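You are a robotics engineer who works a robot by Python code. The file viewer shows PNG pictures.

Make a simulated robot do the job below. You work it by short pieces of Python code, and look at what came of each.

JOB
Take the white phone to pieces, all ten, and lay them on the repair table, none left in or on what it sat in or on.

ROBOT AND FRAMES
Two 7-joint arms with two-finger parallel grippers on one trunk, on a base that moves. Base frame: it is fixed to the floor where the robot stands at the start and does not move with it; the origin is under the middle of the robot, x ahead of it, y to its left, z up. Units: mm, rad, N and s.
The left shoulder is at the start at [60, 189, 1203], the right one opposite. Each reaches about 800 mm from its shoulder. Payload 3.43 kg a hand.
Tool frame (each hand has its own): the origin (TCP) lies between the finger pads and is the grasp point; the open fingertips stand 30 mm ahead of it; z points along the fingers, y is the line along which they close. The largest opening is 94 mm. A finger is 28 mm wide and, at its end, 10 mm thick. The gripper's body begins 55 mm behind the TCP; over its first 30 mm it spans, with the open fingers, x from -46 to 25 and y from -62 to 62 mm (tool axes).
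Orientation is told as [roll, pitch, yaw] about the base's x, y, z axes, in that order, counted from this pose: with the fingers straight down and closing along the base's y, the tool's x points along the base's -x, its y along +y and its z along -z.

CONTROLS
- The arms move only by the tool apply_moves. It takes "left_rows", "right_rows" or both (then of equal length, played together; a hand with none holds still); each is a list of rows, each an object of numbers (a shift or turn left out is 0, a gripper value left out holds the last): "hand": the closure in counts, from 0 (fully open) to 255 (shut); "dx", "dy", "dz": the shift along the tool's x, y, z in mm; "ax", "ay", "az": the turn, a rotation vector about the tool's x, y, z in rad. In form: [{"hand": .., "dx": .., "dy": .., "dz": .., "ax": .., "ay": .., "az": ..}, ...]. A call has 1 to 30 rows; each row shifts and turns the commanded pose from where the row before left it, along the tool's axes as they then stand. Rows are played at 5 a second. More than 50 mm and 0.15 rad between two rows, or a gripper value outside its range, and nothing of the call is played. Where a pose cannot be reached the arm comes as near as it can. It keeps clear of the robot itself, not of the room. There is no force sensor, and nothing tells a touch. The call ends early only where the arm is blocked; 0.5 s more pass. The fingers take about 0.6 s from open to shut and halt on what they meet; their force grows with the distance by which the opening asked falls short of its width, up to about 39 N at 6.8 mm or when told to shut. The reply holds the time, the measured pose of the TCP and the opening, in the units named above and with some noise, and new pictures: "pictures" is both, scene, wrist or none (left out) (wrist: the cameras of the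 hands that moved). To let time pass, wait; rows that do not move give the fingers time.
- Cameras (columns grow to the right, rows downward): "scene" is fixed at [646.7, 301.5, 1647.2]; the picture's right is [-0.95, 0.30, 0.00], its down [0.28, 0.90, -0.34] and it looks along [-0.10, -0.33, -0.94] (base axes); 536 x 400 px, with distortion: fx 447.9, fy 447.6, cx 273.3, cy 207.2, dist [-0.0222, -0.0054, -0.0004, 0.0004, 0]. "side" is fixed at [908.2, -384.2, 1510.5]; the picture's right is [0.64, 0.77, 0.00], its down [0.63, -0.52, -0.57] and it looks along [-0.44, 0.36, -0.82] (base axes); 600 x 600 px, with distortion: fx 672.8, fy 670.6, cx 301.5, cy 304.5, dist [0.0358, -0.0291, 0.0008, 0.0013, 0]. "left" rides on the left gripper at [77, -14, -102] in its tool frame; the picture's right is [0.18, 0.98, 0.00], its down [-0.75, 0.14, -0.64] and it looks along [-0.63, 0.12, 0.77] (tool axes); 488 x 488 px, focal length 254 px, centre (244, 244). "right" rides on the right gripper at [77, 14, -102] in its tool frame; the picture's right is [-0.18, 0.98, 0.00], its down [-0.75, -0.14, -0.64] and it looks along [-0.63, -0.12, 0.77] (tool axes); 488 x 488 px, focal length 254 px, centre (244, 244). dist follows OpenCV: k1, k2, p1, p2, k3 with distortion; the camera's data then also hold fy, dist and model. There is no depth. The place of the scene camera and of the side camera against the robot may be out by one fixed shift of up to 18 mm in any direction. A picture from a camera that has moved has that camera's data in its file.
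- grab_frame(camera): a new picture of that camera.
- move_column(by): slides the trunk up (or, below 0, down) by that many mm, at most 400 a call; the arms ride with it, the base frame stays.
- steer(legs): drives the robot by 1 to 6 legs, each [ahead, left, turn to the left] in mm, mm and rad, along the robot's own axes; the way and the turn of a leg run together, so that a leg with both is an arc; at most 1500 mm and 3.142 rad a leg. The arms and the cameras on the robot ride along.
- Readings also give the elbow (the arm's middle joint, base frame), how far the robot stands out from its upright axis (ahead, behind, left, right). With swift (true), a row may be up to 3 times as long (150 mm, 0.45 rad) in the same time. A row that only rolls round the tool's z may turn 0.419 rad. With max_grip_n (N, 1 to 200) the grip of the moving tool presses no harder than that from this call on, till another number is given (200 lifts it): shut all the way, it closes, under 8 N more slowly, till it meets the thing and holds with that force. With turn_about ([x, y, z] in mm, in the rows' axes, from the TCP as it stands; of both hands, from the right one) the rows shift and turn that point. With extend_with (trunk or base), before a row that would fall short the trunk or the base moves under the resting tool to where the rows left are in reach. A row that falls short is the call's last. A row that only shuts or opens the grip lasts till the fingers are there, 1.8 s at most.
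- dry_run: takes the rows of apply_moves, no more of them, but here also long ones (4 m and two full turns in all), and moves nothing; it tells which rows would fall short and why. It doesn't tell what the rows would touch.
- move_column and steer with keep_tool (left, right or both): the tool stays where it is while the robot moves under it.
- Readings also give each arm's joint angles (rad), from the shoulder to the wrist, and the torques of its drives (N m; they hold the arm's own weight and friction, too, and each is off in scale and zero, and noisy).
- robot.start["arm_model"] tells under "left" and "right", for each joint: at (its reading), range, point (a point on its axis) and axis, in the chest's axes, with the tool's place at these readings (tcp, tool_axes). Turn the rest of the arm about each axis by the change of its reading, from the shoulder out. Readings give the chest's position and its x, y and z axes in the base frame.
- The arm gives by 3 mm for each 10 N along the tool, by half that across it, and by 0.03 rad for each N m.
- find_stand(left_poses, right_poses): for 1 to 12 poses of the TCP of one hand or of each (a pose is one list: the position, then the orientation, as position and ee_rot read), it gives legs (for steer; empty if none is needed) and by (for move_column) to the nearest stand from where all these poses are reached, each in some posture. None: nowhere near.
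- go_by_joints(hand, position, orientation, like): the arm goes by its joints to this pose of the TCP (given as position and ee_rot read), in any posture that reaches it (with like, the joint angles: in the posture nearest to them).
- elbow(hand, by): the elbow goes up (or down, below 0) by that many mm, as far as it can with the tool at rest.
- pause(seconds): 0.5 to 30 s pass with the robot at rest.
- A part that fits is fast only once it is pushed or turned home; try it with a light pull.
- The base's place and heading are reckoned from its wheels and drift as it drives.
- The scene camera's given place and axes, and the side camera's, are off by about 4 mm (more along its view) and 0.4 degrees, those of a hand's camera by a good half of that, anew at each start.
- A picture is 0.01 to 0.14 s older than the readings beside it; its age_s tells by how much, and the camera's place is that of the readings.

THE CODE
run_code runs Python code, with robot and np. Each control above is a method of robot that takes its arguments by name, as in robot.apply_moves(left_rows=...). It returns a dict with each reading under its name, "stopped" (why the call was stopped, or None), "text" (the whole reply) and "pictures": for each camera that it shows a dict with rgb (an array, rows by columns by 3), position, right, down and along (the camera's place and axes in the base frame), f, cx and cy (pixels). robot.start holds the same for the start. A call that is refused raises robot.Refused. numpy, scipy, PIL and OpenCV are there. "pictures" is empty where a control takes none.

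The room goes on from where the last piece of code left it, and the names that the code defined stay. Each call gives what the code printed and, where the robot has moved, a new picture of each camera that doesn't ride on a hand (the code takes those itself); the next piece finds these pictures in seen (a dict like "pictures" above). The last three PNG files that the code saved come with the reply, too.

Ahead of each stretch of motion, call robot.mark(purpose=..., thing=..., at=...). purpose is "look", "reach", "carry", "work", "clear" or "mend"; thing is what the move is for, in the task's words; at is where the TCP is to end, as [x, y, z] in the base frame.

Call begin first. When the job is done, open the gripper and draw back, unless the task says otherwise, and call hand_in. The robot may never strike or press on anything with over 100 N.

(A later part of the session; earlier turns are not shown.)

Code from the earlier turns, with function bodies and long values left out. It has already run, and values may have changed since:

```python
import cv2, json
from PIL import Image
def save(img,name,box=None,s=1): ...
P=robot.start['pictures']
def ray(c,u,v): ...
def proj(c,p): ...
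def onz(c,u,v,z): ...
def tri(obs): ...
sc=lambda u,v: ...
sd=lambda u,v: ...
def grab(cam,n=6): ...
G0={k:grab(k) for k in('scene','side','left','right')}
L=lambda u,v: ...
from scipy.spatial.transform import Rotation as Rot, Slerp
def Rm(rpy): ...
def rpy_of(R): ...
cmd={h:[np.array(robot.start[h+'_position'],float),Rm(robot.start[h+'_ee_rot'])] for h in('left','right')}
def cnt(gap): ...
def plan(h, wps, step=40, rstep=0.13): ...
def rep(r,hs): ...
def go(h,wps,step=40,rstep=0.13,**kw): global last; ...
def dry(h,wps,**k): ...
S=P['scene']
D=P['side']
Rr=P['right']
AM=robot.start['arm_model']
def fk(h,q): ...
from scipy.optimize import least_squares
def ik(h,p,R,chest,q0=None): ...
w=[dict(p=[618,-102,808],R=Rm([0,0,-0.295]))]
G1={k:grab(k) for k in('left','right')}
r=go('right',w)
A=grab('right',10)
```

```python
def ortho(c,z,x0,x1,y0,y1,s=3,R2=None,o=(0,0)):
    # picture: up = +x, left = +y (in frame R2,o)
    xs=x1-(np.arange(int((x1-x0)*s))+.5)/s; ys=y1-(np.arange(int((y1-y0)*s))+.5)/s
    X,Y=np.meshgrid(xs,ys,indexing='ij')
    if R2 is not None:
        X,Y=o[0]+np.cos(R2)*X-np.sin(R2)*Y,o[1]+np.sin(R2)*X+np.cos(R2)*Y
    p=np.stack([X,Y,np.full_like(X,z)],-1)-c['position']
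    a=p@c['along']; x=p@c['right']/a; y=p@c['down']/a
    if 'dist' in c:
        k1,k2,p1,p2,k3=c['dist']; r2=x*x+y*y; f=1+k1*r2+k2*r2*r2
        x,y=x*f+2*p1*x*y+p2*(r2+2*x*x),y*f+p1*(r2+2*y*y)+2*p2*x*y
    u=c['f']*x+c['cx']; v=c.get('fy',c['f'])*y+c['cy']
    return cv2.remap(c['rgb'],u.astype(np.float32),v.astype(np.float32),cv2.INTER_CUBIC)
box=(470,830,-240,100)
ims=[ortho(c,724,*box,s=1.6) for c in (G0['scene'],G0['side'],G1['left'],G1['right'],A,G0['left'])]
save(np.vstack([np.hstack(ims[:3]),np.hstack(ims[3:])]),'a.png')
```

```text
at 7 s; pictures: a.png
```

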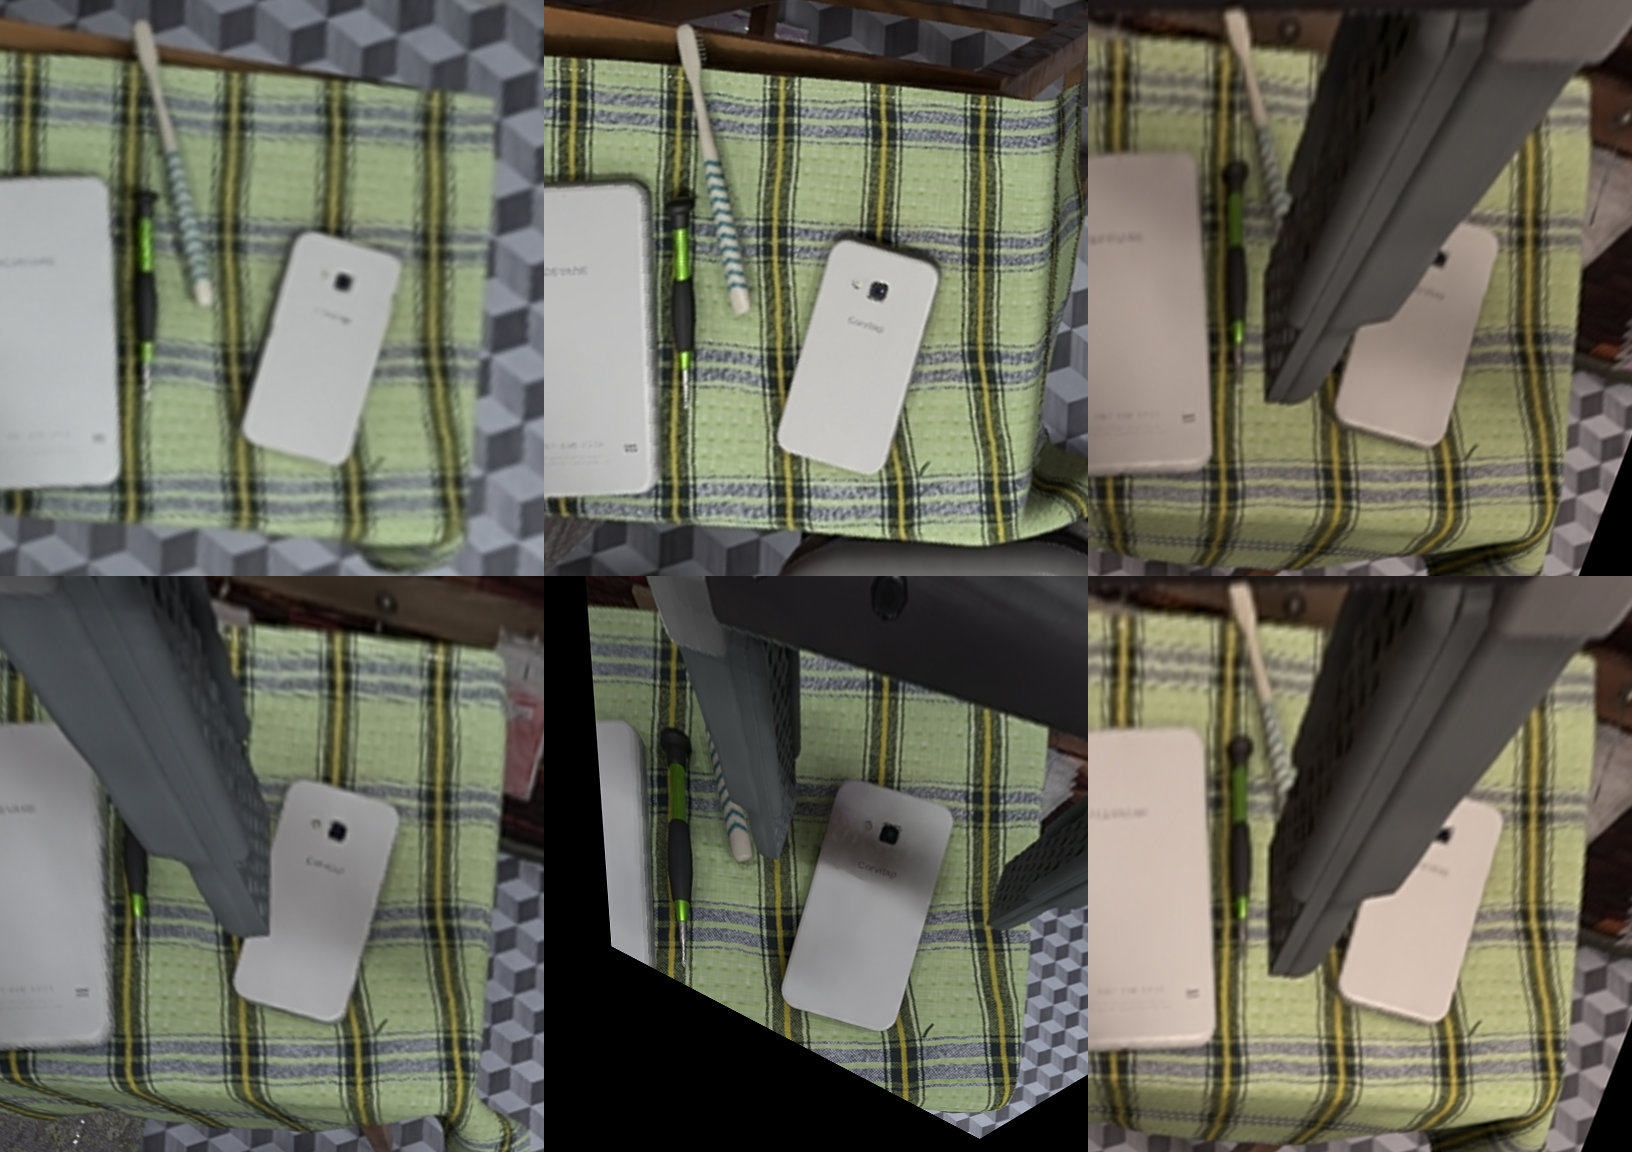

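```python
from PIL import ImageDraw
def toolcam(h):
    s=-1 if h=='left' else 1
    c=robot.start['pictures'][h]; R=Rm(robot.start[h+'_ee_rot']); p=np.array(robot.start[h+'_position'])
    return dict(position=R.T@(c['position']-p),right=R.T@c['right'],down=R.T@c['down'],along=R.T@c['along'],f=c['f'],cx=c['cx'],cy=c['cy'])
for h in('left','right'): print(toolcam(h))
def overlay(c,pts,box,s,name,cam=None,col=(255,0,0)):
    im=Image.fromarray(c['rgb']).crop(box); im=im.resize((int(im.width*s),int(im.height*s)),Image.BICUBIC); d=ImageDraw.Draw(im)
    for u,v in proj(cam or c,pts):
        x,y=(u+.5-box[0])*s-.5,(v+.5-box[1])*s-.5; d.ellipse([x-2,y-2,x+2,y+2],fill=col)
    im.save(name); return im
pts=[[x,y,30] for x in(-14,14) for y in(-57,-47,47,57)]
g=dict(A); g['rgb']=(255*(A['rgb']/255)**.6).astype(np.uint8)
overlay(g,pts,(100,150,400,300),5,'a.png',toolcam('right'))
g=dict(G1['left']); g['rgb']=(255*(g['rgb']/255)**.6).astype(np.uint8)
overlay(g,pts,(90,150,390,300),5,'b.png',toolcam('left'))
g=dict(G0['right']); g['rgb']=(255*(g['rgb']/255)**.6).astype(np.uint8)
overlay(g,pts,(100,150,400,300),5,'c.png',toolcam('right'))
```

```text
{'position': array([  77.70115125,  -14.49972537, -100.28189796]), 'right': array([0.18349767, 0.98299846, 0.0020335 ]), 'down': array([-0.75247361,  0.14184319, -0.64311879]), 'along': array([-0.63249996,  0.11643424,  0.76582277]), 'f': 254.1, 'cx': 244.0, 'cy': 244.0}
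{'position': array([  75.21871233,   14.42499276, -102.04976678]), 'right': array([-0.18281964,  0.98308331,  0.00113436]), 'down': array([-0.75365671, -0.13944513, -0.6423086 ]), 'along': array([-0.63125272, -0.11827034,  0.76643903]), 'f': 254.1, 'cx': 244.0, 'cy': 244.0}
at 7 s; pictures: a.png, b.png, c.png
```

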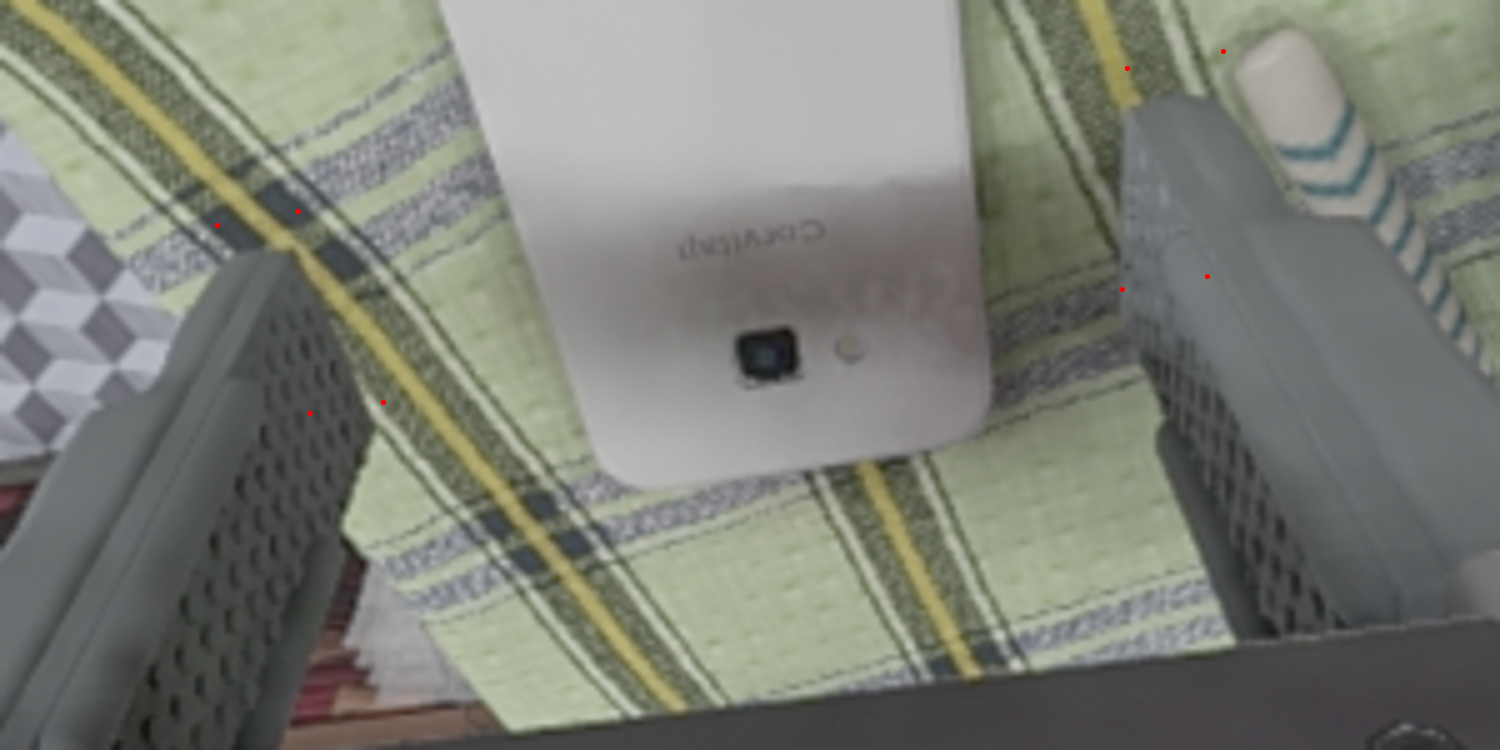

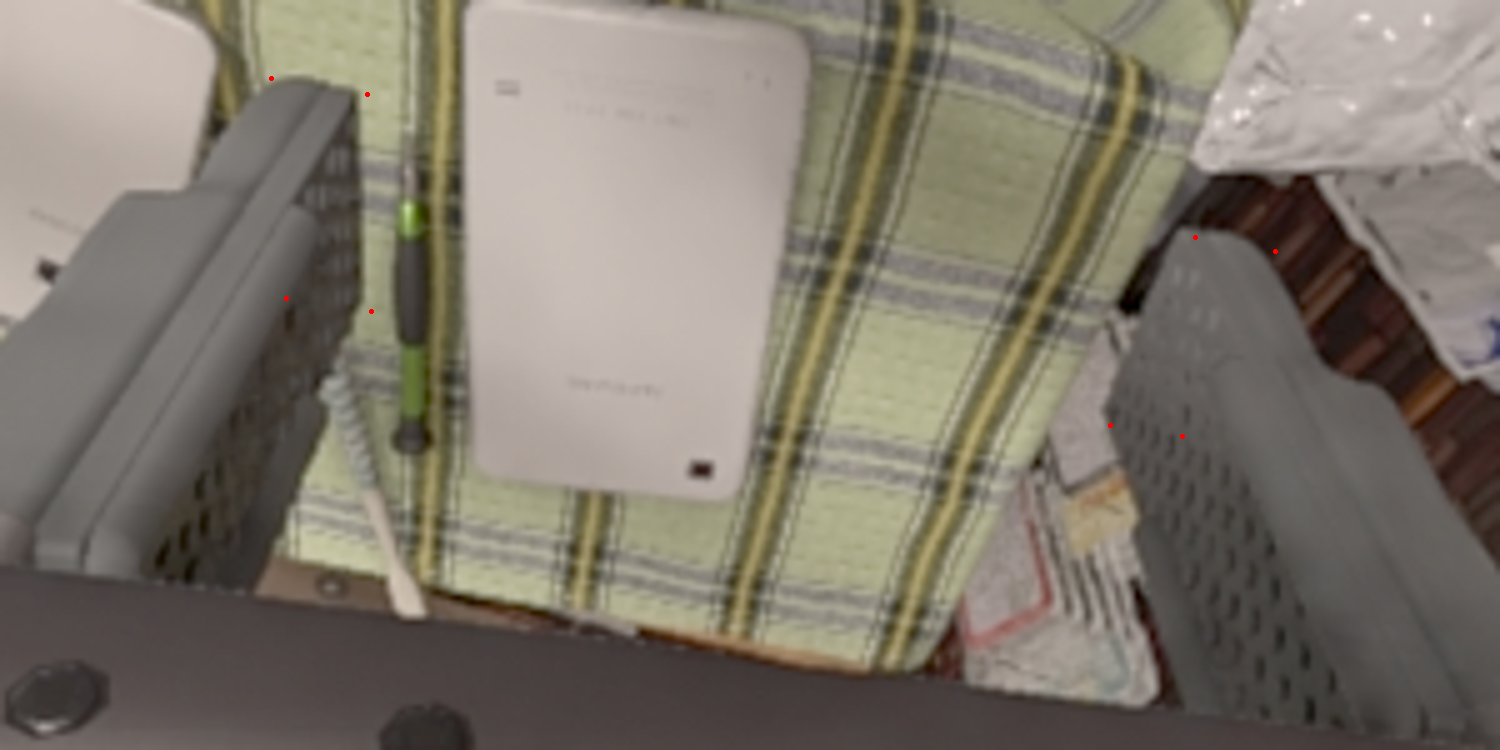

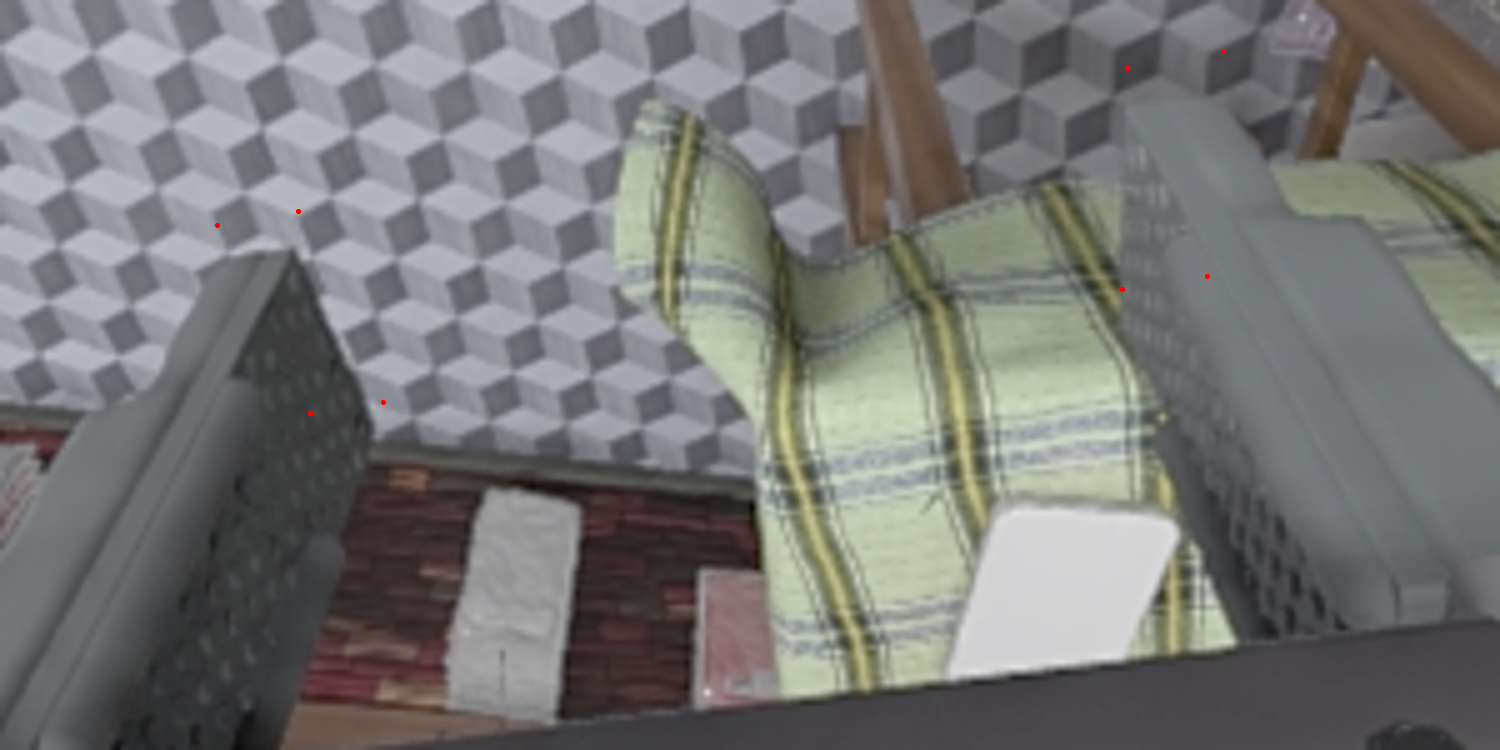

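```python
ps=[robot.grab_frame(camera='right')['pictures']['right'] for i in range(8)]
print(np.array([p['position'] for p in ps]))
print(np.array([p['along'] for p in ps]))
print(robot.grab_frame(camera='right').keys())
def gray(im): 
    g=cv2.cvtColor(im,cv2.COLOR_RGB2GRAY).astype(np.float32); return g
def match(ca,cb,xy,z,half=14,srch=12,s=3,blur=1.0,off=(0,0)):
    # patch of ca round xy (plane z) is looked for in cb; returns pixel in ca, pixel in cb, score
    x,y=xy
    ta=ortho(ca,z,x-half,x+half,y-half,y+half,s).astype(np.float32)
    x2,y2=x+off[0],y+off[1]
    tb=ortho(cb,z,x2-half-srch,x2+half+srch,y2-half-srch,y2+half+srch,s).astype(np.float32)
    ta=cv2.GaussianBlur(ta,(0,0),blur*s);tb=cv2.GaussianBlur(tb,(0,0),blur*s*.6)
    m=cv2.matchTemplate(tb,ta,cv2.TM_CCOEFF_NORMED); i,j=np.unravel_index(m.argmax(),m.shape)
    if not(0<i<m.shape[0]-1 and 0<j<m.shape[1]-1): return None
    di=.5*(m[i-1,j]-m[i+1,j])/(m[i-1,j]-2*m[i,j]+m[i+1,j]); dj=.5*(m[i,j-1]-m[i,j+1])/(m[i,j-1]-2*m[i,j]+m[i,j+1])
    dx=srch-(i+di)/s+off[0]; dy=srch-(j+dj)/s+off[1]
    return proj(ca,[x,y,z])[0],proj(cb,[x+dx,y+dy,z])[0],float(m[i,j]),(round(dx,1),round(dy,1))
# cloth crossings in the side view's ortho picture
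sp=lambda u,v:(830-v/1.6,100-(u-544)/1.6)
cl=[sp(*q) for q in [(575,100),(782,112),(885,118),(985,126),(780,242),(985,255),(770,362),(980,372),(685,492),(787,494),(897,502),(990,500),(920,468),(676,105)]]
cams={'scene':G0['scene'],'left':G1['left'],'right':G1['right'],'A':A}
for xy in cl:
    print(np.round(xy),[(k,)+((m[3],round(m[2],2)) if m else ()) for k,c in cams.items() for m in [match(G0['side'],c,xy,724,srch=20)]])
```

```text
[[549.8 -63.6 911.2]
 [549.8 -63.6 911.2]
 [549.8 -63.6 911.2]
 [549.8 -63.6 911.2]
 [549.8 -63.6 911.2]
 [549.8 -63.6 911.2]
 [549.8 -63.6 911.2]
 [549.8 -63.6 911.2]]
[[ 0.5692 -0.2958 -0.7672]
 [ 0.5692 -0.2958 -0.7672]
 [ 0.5692 -0.2958 -0.7672]
 [ 0.5692 -0.2958 -0.7672]
 [ 0.5692 -0.2958 -0.7672]
 [ 0.5692 -0.2958 -0.7672]
 [ 0.5692 -0.2958 -0.7672]
 [ 0.5692 -0.2958 -0.7672]]
dict_keys(['stopped', 'text', 'taken', 'pictures'])
[768.  81.] [('scene', (np.float64(2.5), np.float64(1.4)), 0.95), ('left', (np.float64(11.2), np.float64(-0.3)), 0.94), ('right', (np.float64(-15.1), np.float64(5.8)), 0.77), ('A', (np.float64(15.2), np.float64(-1.9)), 0.52)]
[760. -49.] [('scene', (np.float64(2.5), np.float64(1.8)), 0.95), ('left', (np.float64(1.9), np.float64(-1.5)), 0.38), ('right', (np.float64(15.5), np.float64(1.8)), 0.5), ('A', (np.float64(3.4), np.float64(0.5)), 0.51)]
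[ 756. -113.] [('scene', (np.float64(2.4), np.float64(2.0)), 0.94), ('left', (np.float64(4.3), np.float64(-16.0)), 0.17), ('right', (np.float64(15.5), np.float64(0.5)), 0.95), ('A', (np.float64(-18.2), np.float64(-0.7)), 0.7)]
[ 751. -176.] [('scene', (np.float64(2.3), np.float64(2.5)), 0.93), ('left',), ('right', (np.float64(14.8), np.float64(-0.7)), 0.95), ('A',)]
[679. -48.] [('scene', (np.float64(2.4), np.float64(1.6)), 0.95), ('left', (np.float64(-12.7), np.float64(11.9)), 0.54), ('right', (np.float64(-19.7), np.float64(-16.3)), 0.66), ('A',)]
[ 671. -176.] [('scene', (np.float64(2.6), np.float64(2.3)), 0.94), ('left', (np.float64(11.7), np.float64(-2.3)), 0.97), ('right', (np.float64(13.4), np.float64(-1.0)), 0.97), ('A', (np.float64(12.3), np.float64(-3.1)), 0.95)]
[604. -41.] [('scene', (np.float64(2.7), np.float64(1.4)), 0.97), ('left', (np.float64(-5.5), np.float64(-2.9)), 0.23), ('right', (np.float64(11.9), np.float64(2.0)), 0.6), ('A', (np.float64(10.2), np.float64(0.7)), 0.97)]
[ 598. -172.] [('scene', (np.float64(2.6), np.float64(1.9)), 0.94), ('left', (np.float64(11.2), np.float64(-2.5)), 0.95), ('right', (np.float64(12.1), np.float64(-1.3)), 0.96), ('A', (np.float64(10.0), np.float64(-3.2)), 0.88)]
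[522.  12.] [('scene', (np.float64(2.8), np.float64(-0.1)), 0.93), ('left', (np.float64(10.5), np.float64(-2.5)), 0.96), ('right', (np.float64(11.5), np.float64(1.6)), 0.98), ('A',)]
[521. -52.] [('scene', (np.float64(3.0), np.float64(0.8)), 0.92), ('left', (np.float64(10.6), np.float64(-2.3)), 0.95), ('right', (np.float64(11.3), np.float64(0.4)), 0.97), ('A',)]
[ 516. -121.] [('scene', (np.float64(3.0), np.float64(1.3)), 0.94), ('left', (np.float64(10.7), np.float64(-2.5)), 0.97), ('right', (np.float64(11.2), np.float64(-0.8)), 0.97), ('A', (np.float64(8.3), np.float64(-2.0)), 0.94)]
[ 518. -179.] [('scene', (np.float64(3.3), np.float64(1.1)), 0.95), ('left', (np.float64(11.5), np.float64(-3.2)), 0.95), ('right', (np.float64(11.7), np.float64(-2.0)), 0.97), ('A', (np.float64(8.7), np.float64(-4.0)), 0.93)]
[ 538. -135.] [('scene', (np.float64(2.8), np.float64(0.7)), 0.93), ('left', (np.float64(10.6), np.float64(-2.4)), 0.97), ('right', (np.float64(11.3), np.float64(-0.9)), 0.98), ('A', (np.float64(8.4), np.float64(-2.1)), 0.97)]
[764.  18.] [('scene', (np.float64(12.6), np.float64(0.9)), 0.84), ('left',), ('right', (np.float64(-5.5), np.float64(9.0)), 0.32), ('A', (np.float64(-15.1), np.float64(4.7)), 0.79)]
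at 7 s; pictures: none, as the robot has not moved
```

```python
def nomtool(h):
    s=1 if h=='right' else -1
    al=np.array([-0.6303,-0.118*s,0.7673]);rt=np.array([-0.183*s,0.9831,0]); al/=np.linalg.norm(al); rt-=al*(rt@al); rt/=np.linalg.norm(rt)
    return dict(position=np.array([77,14*s,-102.]),right=rt,down=np.cross(al,rt),along=al,f=254.1,cx=244.,cy=244.)
def adj(c,d):
    # d: shift (camera axes) and turn (camera axes)
    M=np.stack([c['right'],c['down'],c['along']],1); U,_,Vt=np.linalg.svd(M); M=U@Vt
    M2=M@Rot.from_rotvec(d[3:6]).as_matrix(); o=dict(c)
    o['position']=c['position']+M@d[:3]; o['right'],o['down'],o['along']=M2.T
    return o
def pj(c,p):
    p=np.atleast_2d(p)-c['position']; a=p@c['along']; x=p@c['right']/a; y=p@c['down']/a
    if 'dist' in c:
        k1,k2,p1,p2,k3=c['dist']; r2=x*x+y*y; f=1+k1*r2+k2*r2*r2
        x,y=x*f+2*p1*x*y+p2*(r2+2*x*x),y*f+p1*(r2+2*y*y)+2*p2*x*y
    return np.stack([c['f']*x+c['cx'],c.get('fy',c['f'])*y+c['cy']],1)
IM={'scene':('scene',G0['scene']),'side':('side',G0['side']),'L1':('left',G1['left']),'R1':('right',G1['right']),'A':('right',A)}
offs={'scene':(2.6,1.5),'L1':(11,-2.4),'R1':(12.5,0),'A':(10.5,-1.5)}
PTS={};OBS=[]
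def addpt(name,xy,z,half=14,thr=.9,keys=offs):
    ob=[]
    for k in keys:
        m=match(G0['side'],IM[k][1],xy,z,half=half,srch=6,off=offs[k],blur=.7)
        if m and m[2]>thr: ob.append((k,m[1]))
    if len(ob)>=2:
        PTS[name]=np.array([xy[0]+10,xy[1]-1,z]); ob.append(('side',proj(G0['side'],[xy[0],xy[1],z])[0]))
        for k,uv in ob: OBS.append((name,k,uv))
    return [k for k,_ in ob]
more=[(768,81),(767,150),(770,205),(690,212),(610,212),(545,215),(535,160),(680,165)]
for i,xy in enumerate(cl[:-1]+more[1:]): print(np.round(xy),addpt('c%d'%i,xy,724))
for n,xy,z,hf in [('lens',(652.2,-111.4),731.6,8),('logo',(631,-105),731.6,13),('tabcam',(698,123),733.5,8),('tabspk',(556,41),734,8)]:
    print(n,addpt(n,xy,z,half=hf,thr=.7))
fo={'right':[(100+(u+.5)/5-.5,150+(v+.5)/5-.5) for u,v in[(294,252),(373,425),(1127,104),(1122,312)]],
    'left':[(90+(u+.5)/5-.5,150+(v+.5)/5-.5) for u,v in[(357,91),(360,302),(1185,230),(1105,412)]]}
def solve(verbose=True):
    global CAL,CI,PTS
    hk=[k for k in IM if IM[k][0] in('left','right')]; pn=list(PTS)
    def unpack(x):
        cal=dict(scene=x[0:6],side=x[6:12],left=x[12:18],right=x[18:24],sh=x[24:27],w=x[27]); ci={}
        for k,(t,c) in IM.items():
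            c=adj(c,cal[t])
            if k in hk: i=28+6*hk.index(k); c=adj(c,x[i:i+6])
            else: c['position']=c['position']+cal['sh']
            ci[k]=c
        return cal,ci,x[28+6*len(hk):].reshape(-1,3)
    by={k:([pn.index(n) for n,kk,_ in OBS if kk==k],np.array([uv for n,kk,uv in OBS if kk==k])) for k in IM}
    def f(x):
        cal,ci,X=unpack(x); r=[]
        for k,(idx,uv) in by.items():
            if idx: r.append((pj(ci[k],X[idx])-uv).ravel()/.25)
        for h in fo:
            w=cal['w']; r.append((pj(adj(nomtool(h),cal[h]),np.array([[w,-47,30],[-w,-47,30],[w,47,30],[-w,47,30]]))-np.array(fo[h])).ravel()/.7)
            r.append(cal[h]/[1.5,1.5,2.5,.003,.003,.003])
        for t in('scene','side'): r.append(cal[t]/[3,3,6,.005,.005,.005])
        r.append(cal['sh']/10); r.append([(cal['w']-14)/1])
        r.append((x[28:28+6*len(hk)].reshape(-1,6)/[.6,.6,.6,.002,.002,.002]).ravel())
        return np.concatenate(r)
    x0=np.r_[np.zeros(27),14,np.zeros(6*len(hk)),np.concatenate([PTS[n] for n in pn])]
    s=least_squares(f,x0,loss='soft_l1',f_scale=2,x_scale='jac')
    CAL,CI,X=unpack(s.x); PTS=dict(zip(pn,X))
    C=np.linalg.inv(s.jac.T@s.jac); sd_=np.sqrt(np.diag(C))[28+6*len(hk):].reshape(-1,3)
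    if verbose:
        print('cost',s.cost,len(s.fun)-len(s.x)); print({k:np.round(v,4) for k,v in CAL.items()})
        print({k:s.x[28+6*i:34+6*i].round(4) for i,k in enumerate(hk)})
        for n,e in zip(pn,sd_): print(n,PTS[n].round(1),e.round(1))
np.set_printoptions(suppress=True,linewidth=160)
solve()
```

```text
[768.  81.] ['scene', 'L1', 'side']
[760. -49.] ['scene']
[ 756. -113.] ['scene', 'R1', 'side']
[ 751. -176.] ['R1']
[679. -48.] ['scene']
[ 671. -176.] ['L1', 'R1', 'A', 'side']
[604. -41.] ['scene', 'A', 'side']
[ 598. -172.] ['scene', 'L1', 'R1', 'side']
[522.  12.] ['scene', 'L1', 'R1', 'side']
[521. -52.] ['L1', 'R1', 'side']
[ 516. -121.] ['scene', 'L1', 'R1', 'A', 'side']
[ 518. -179.] ['scene', 'L1', 'R1', 'A', 'side']
[ 538. -135.] ['scene', 'L1', 'R1', 'A', 'side']
[767 150] ['scene']
[770 205] ['scene']
[690 212] ['scene', 'L1', 'side']
[610 212] ['scene', 'L1', 'side']
[545 215] ['L1']
[535 160] ['scene', 'L1', 'side']
[680 165] ['scene', 'L1', 'side']
lens ['scene', 'R1', 'A', 'side']
logo ['scene', 'R1', 'side']
tabcam ['scene', 'L1', 'R1', 'side']
tabspk ['scene', 'L1', 'R1', 'side']
cost 15.053015544303797 94
{'scene': array([ 0.2423, -0.3454,  0.7019,  0.0013, -0.0028, -0.0014]), 'side': array([ 0.7185,  0.2181, -0.943 , -0.0026,  0.0019, -0.0045]), 'left': array([ 0.3082, -0.0996,  0.7818,  0.0004,  0.0002,  0.0026]), 'right': array([ 1.3942, -2.0666,  2.9487,  0.0013, -0.0013, -0.0003]), 'sh': array([3.9729, 0.6124, 0.264 ]), 'w': np.float64(13.2694)}
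{'L1': array([ 0.1441,  0.3102, -0.5273, -0.0003,  0.0003,  0.0007]), 'R1': array([ 0.4637, -0.3321,  0.5214,  0.0007, -0.0001, -0.0002]), 'A': array([-0.551 ,  0.1688,  0.1283, -0.0004, -0.0009, -0.0005])}
c0 [775.3  81.  726.9] [1.3 0.9 1.5]
c2 [ 764.5 -112.2  726.3] [1.2 0.8 1.4]
c5 [ 679.3 -175.   726.2] [1.  0.8 1.3]
c6 [612.5 -41.1 726.3] [0.8 0.6 1.3]
c7 [ 606.4 -172.1  725.9] [0.8 0.7 1.3]
c8 [531.7  11.1 727.1] [0.7 0.6 1.3]
c9 [530.5 -52.1 726.3] [0.7 0.6 1.2]
c10 [ 525.6 -120.7  726. ] [0.7 0.6 1.2]
c11 [ 527.2 -178.8  726.5] [0.7 0.7 1.2]
c12 [ 546.5 -134.8  725.9] [0.7 0.7 1.2]
c15 [697.7 211.5 727.1] [1.2 1.1 1.6]
c16 [618.1 211.1 727. ] [1.  1.1 1.6]
c18 [543.9 158.6 727.3] [0.8 0.9 1.5]
c19 [687.9 164.7 726.9] [1.1 1.  1.5]
lens [ 661.3 -111.3  735.1] [1.  0.7 1.2]
logo [ 640.2 -105.3  736. ] [0.9 0.7 1.3]
tabcam [706.  122.4 737.1] [1.1 0.9 1.4]
tabspk [564.5  40.6 736.4] [0.8 0.7 1.3]
at 7 s; pictures: none, as the robot has not moved
```

```python
def cal(c,t):
    c=adj(c,CAL[t])
    if t in('scene','side'): c['position']=c['position']+CAL['sh']
    return c
def oview(c,z,o,yaw,hx,hy,s,name=None,gam=1,grid=10):
    im=ortho(c,z,-hx,hx,-hy,hy,s,yaw,o)
    im=Image.fromarray((255*(im/255)**gam).astype(np.uint8)); d=ImageDraw.Draw(im)
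    if grid:
        for x in range(-int(hx//grid)*grid,int(hx)+1,grid):
            v=(hx-x)*s; d.line([0,v,8,v],fill=(255,0,0)); d.text((10,v-5),str(x),fill=(255,0,0))
            for y in range(-int(hy//grid)*grid,int(hy)+1,grid):
                u=(hy-y)*s; d.point([(u,v),(u-1,v),(u,v-1),(u-1,v-1)],fill=(255,0,0))
        for y in range(-int(hy//grid)*grid,int(hy)+1,grid):
            u=(hy-y)*s; d.line([u,0,u,8],fill=(255,0,0)); d.text((u-6,10),str(y),fill=(255,0,0))
    if name: im.save(name)
    return np.array(im)
o=(619,-98.5);yw=-.295
save(np.hstack([oview(CI[k],735,o,yw,80,45,6) for k in('A','side','scene')]),'a.png')
save(A['rgb'],'b.png',(155,30,305,130),9)
save(G0['left']['rgb'],'c.png',(70,128,145,185),16)
```

```text
at 7 s; pictures: a.png, b.png, c.png
```

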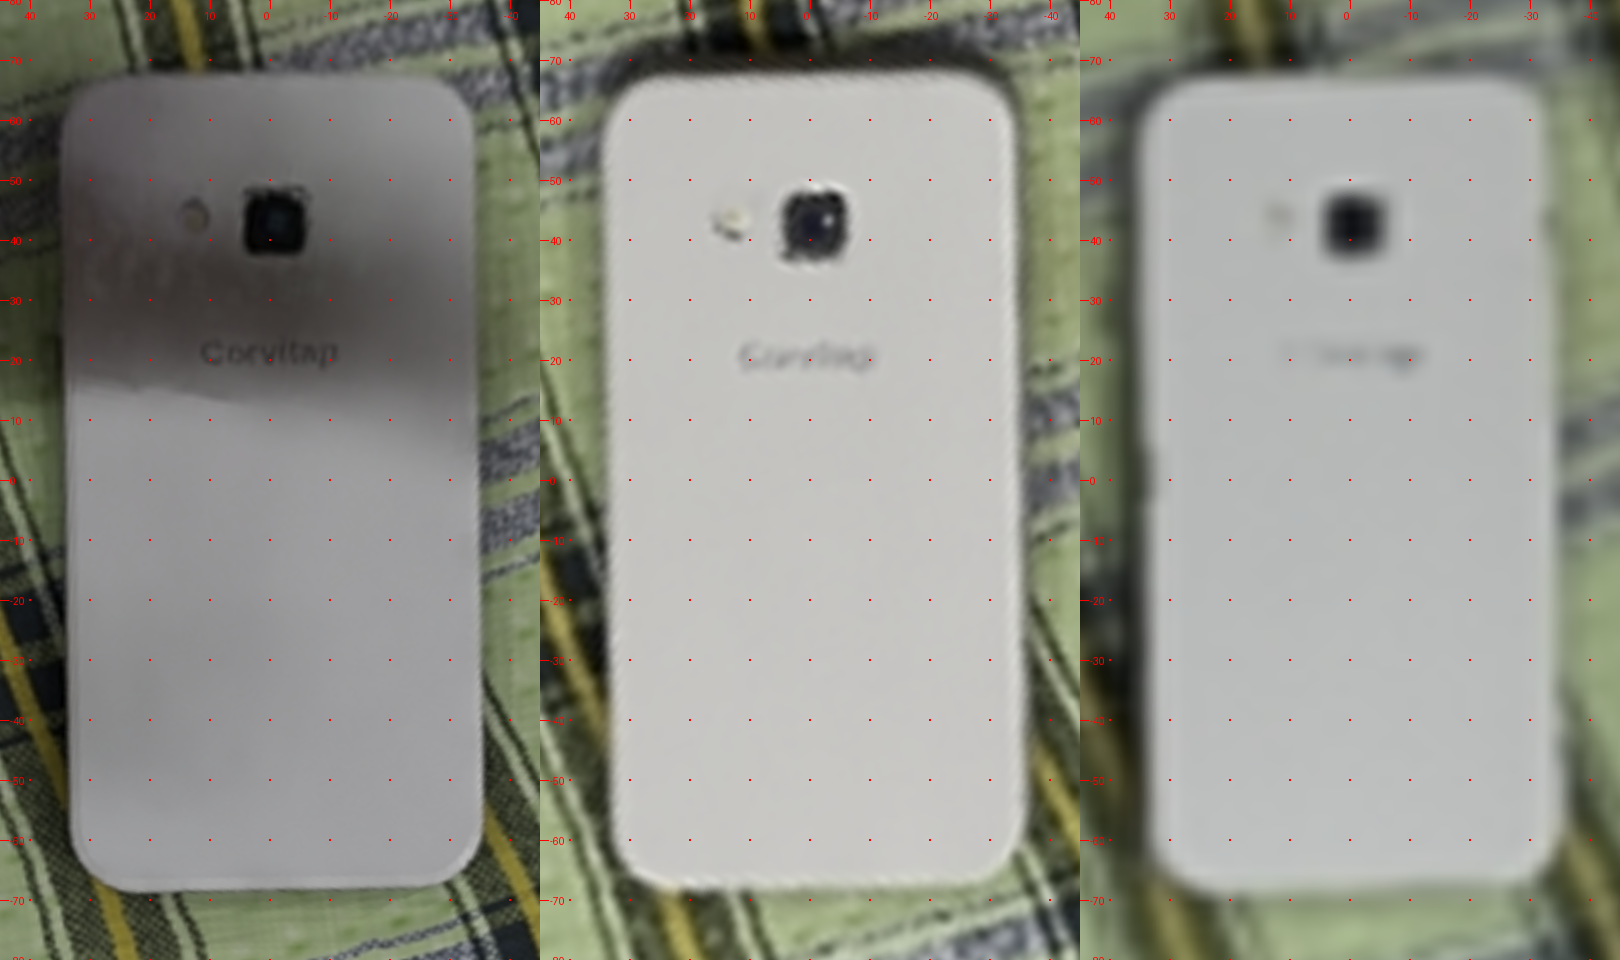

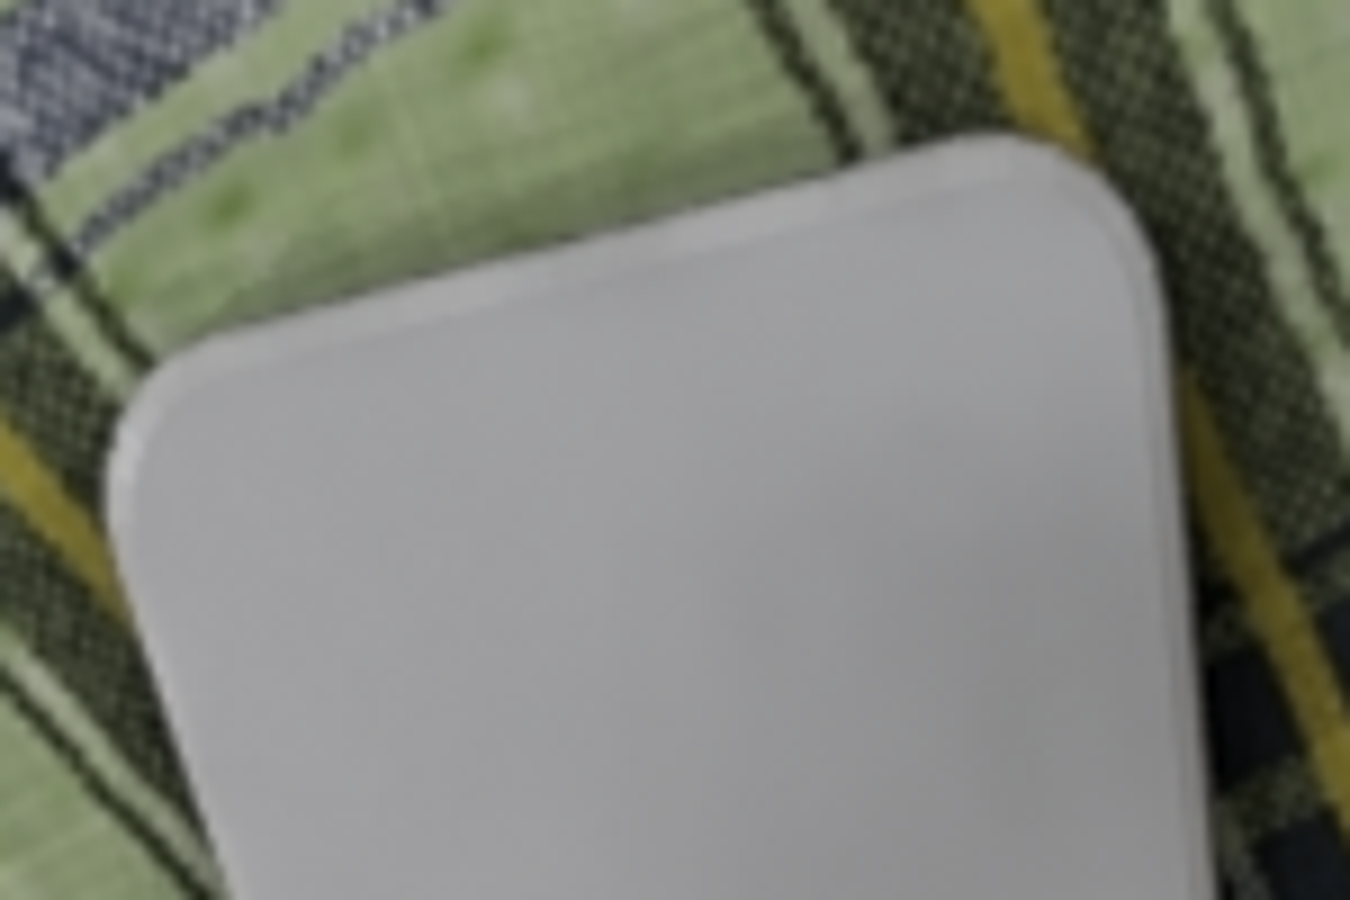

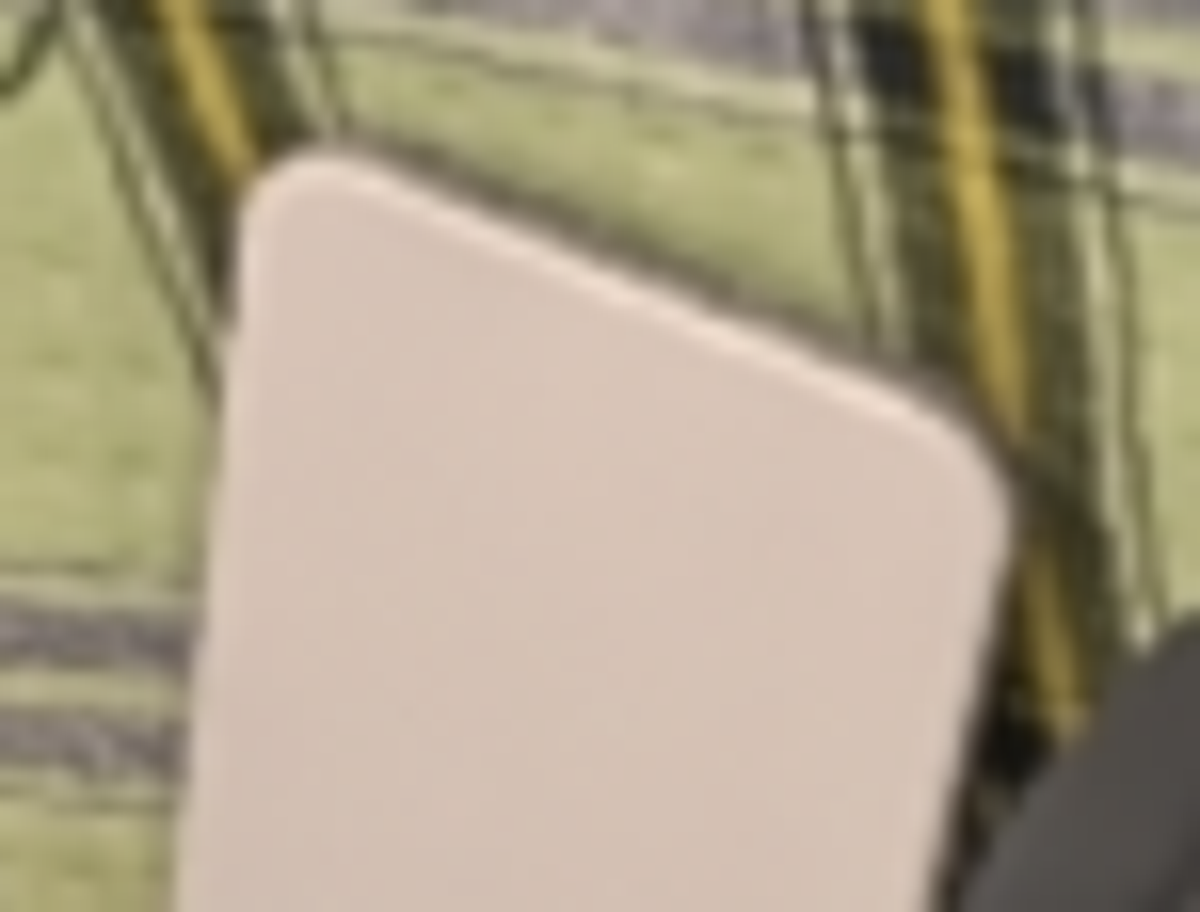

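```python
ZT=726.3
a=oview(CI['side'],ZT,(0,0),0,0+1,1,1,grid=0)
def tmap(c,z=None,s=2.6,box=(480,850,-240,320)):
    z=z or ZT
    im=Image.fromarray(ortho(c,z,*box,s=s)); d=ImageDraw.Draw(im)
    for x in range(box[0]//20*20+20,box[1],20):
        d.text((2,(box[1]-x)*s-5),str(x),fill=(255,0,0))
        for y in range(box[2]//20*20+20,box[3],20):
            u,v=(box[3]-y)*s,(box[1]-x)*s; d.ellipse([u-1,v-1,u+1,v+1],fill=(255,0,0))
    for y in range(box[2]//20*20+20,box[3],20): d.text(((box[3]-y)*s-8,2),str(y),fill=(255,0,0))
    return im
tmap(CI['side']).save('a.png'); tmap(CI['scene']).save('b.png')
```

```text
at 7 s; pictures: a.png, b.png
```

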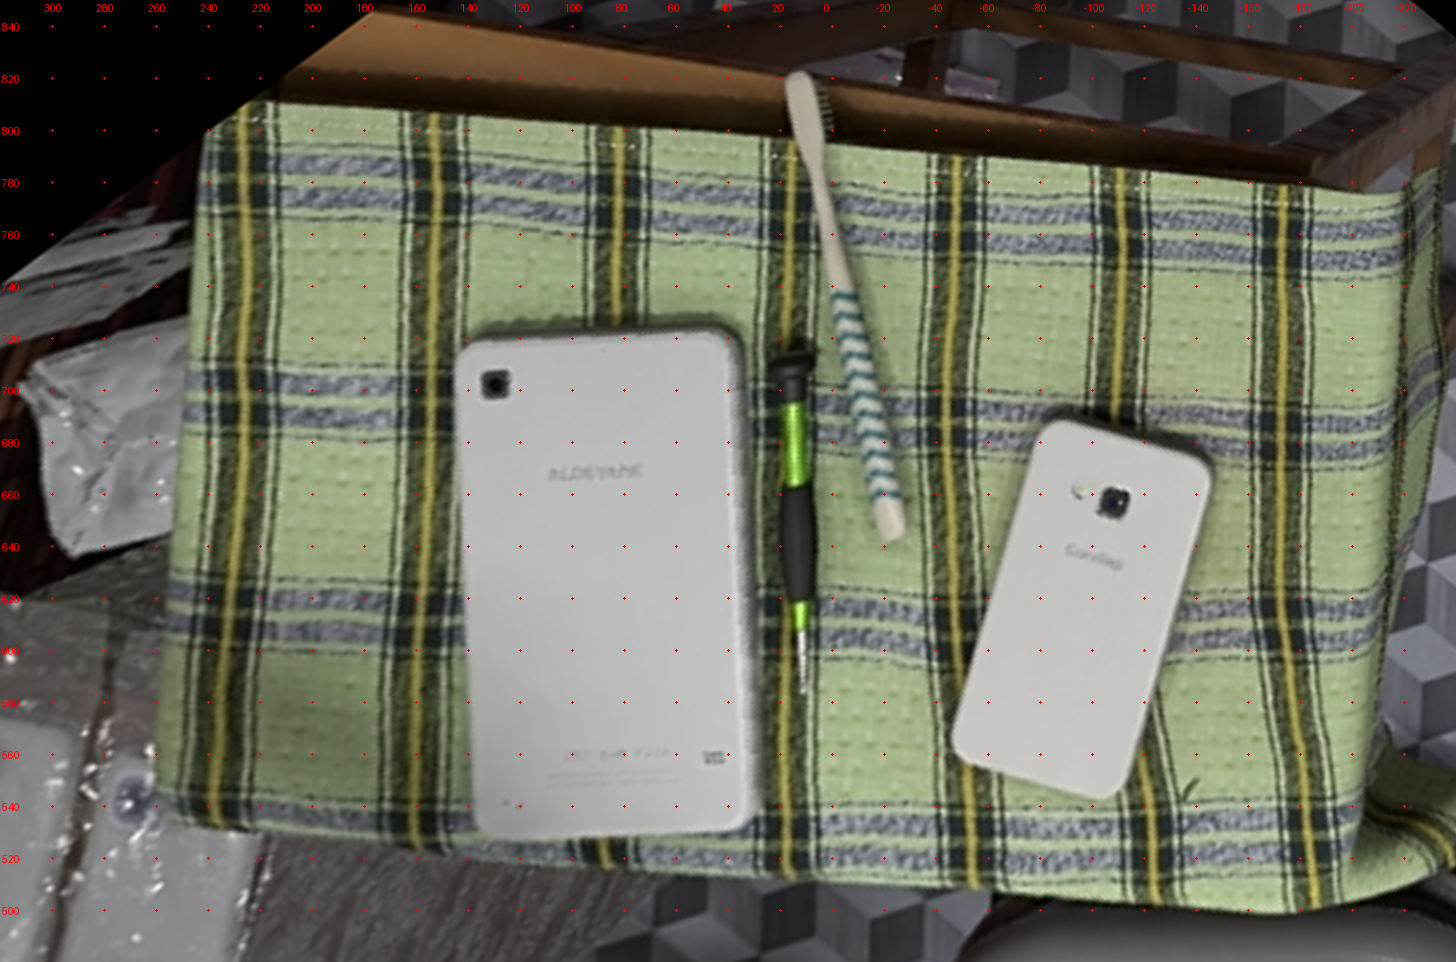

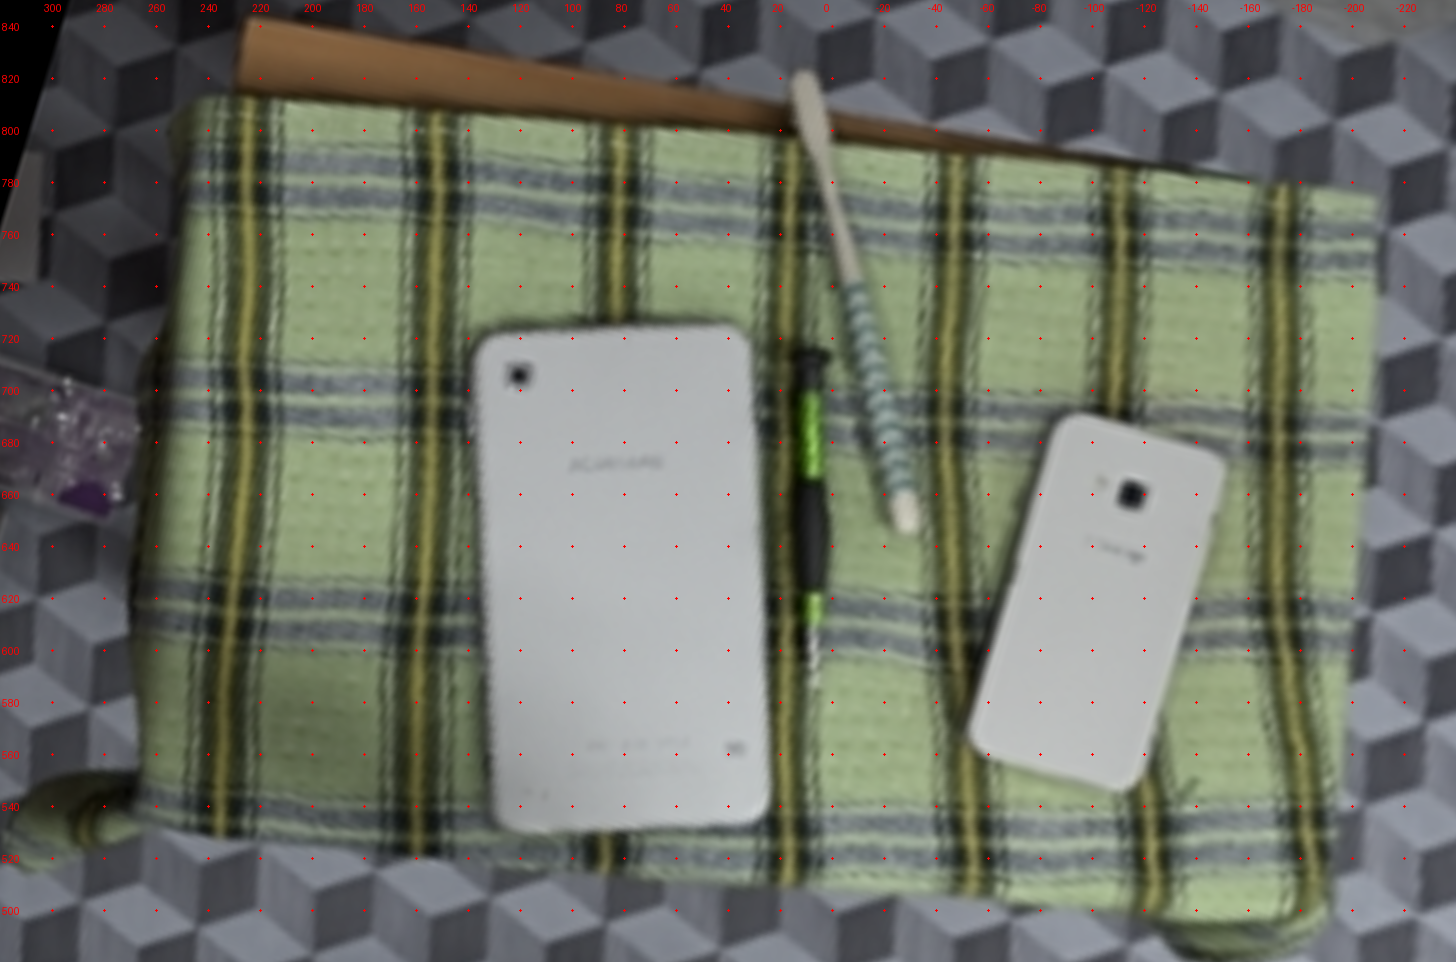

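```python
YAW=-0.283; PC=np.array([618.9,-98.9])
r=go('right',[dict(p=[*PC,775],R=Rm([0,0,YAW]),g=cnt(80)),dict(p=[*PC,762.3])],step=20)
B=grab('right',8)
save(B['rgb'],'a.png',(60,0,440,300),3.2)
print(B['position'])
```

```text
right pos [619.3, -98.7, 764.3] rot [0.003, 0.001, -0.286] gap 80.4 | cmd [618.9 -98.9 762.3] [ 0.     0.    -0.283] 38 | tq [0.08, -13.85, -6.17, -2.17, 0.01, -0.14, 0.02]
t 8.1 stopped None
[549.2 -62.6 864.5]
at 8 s; pictures: scene, side, a.png
```

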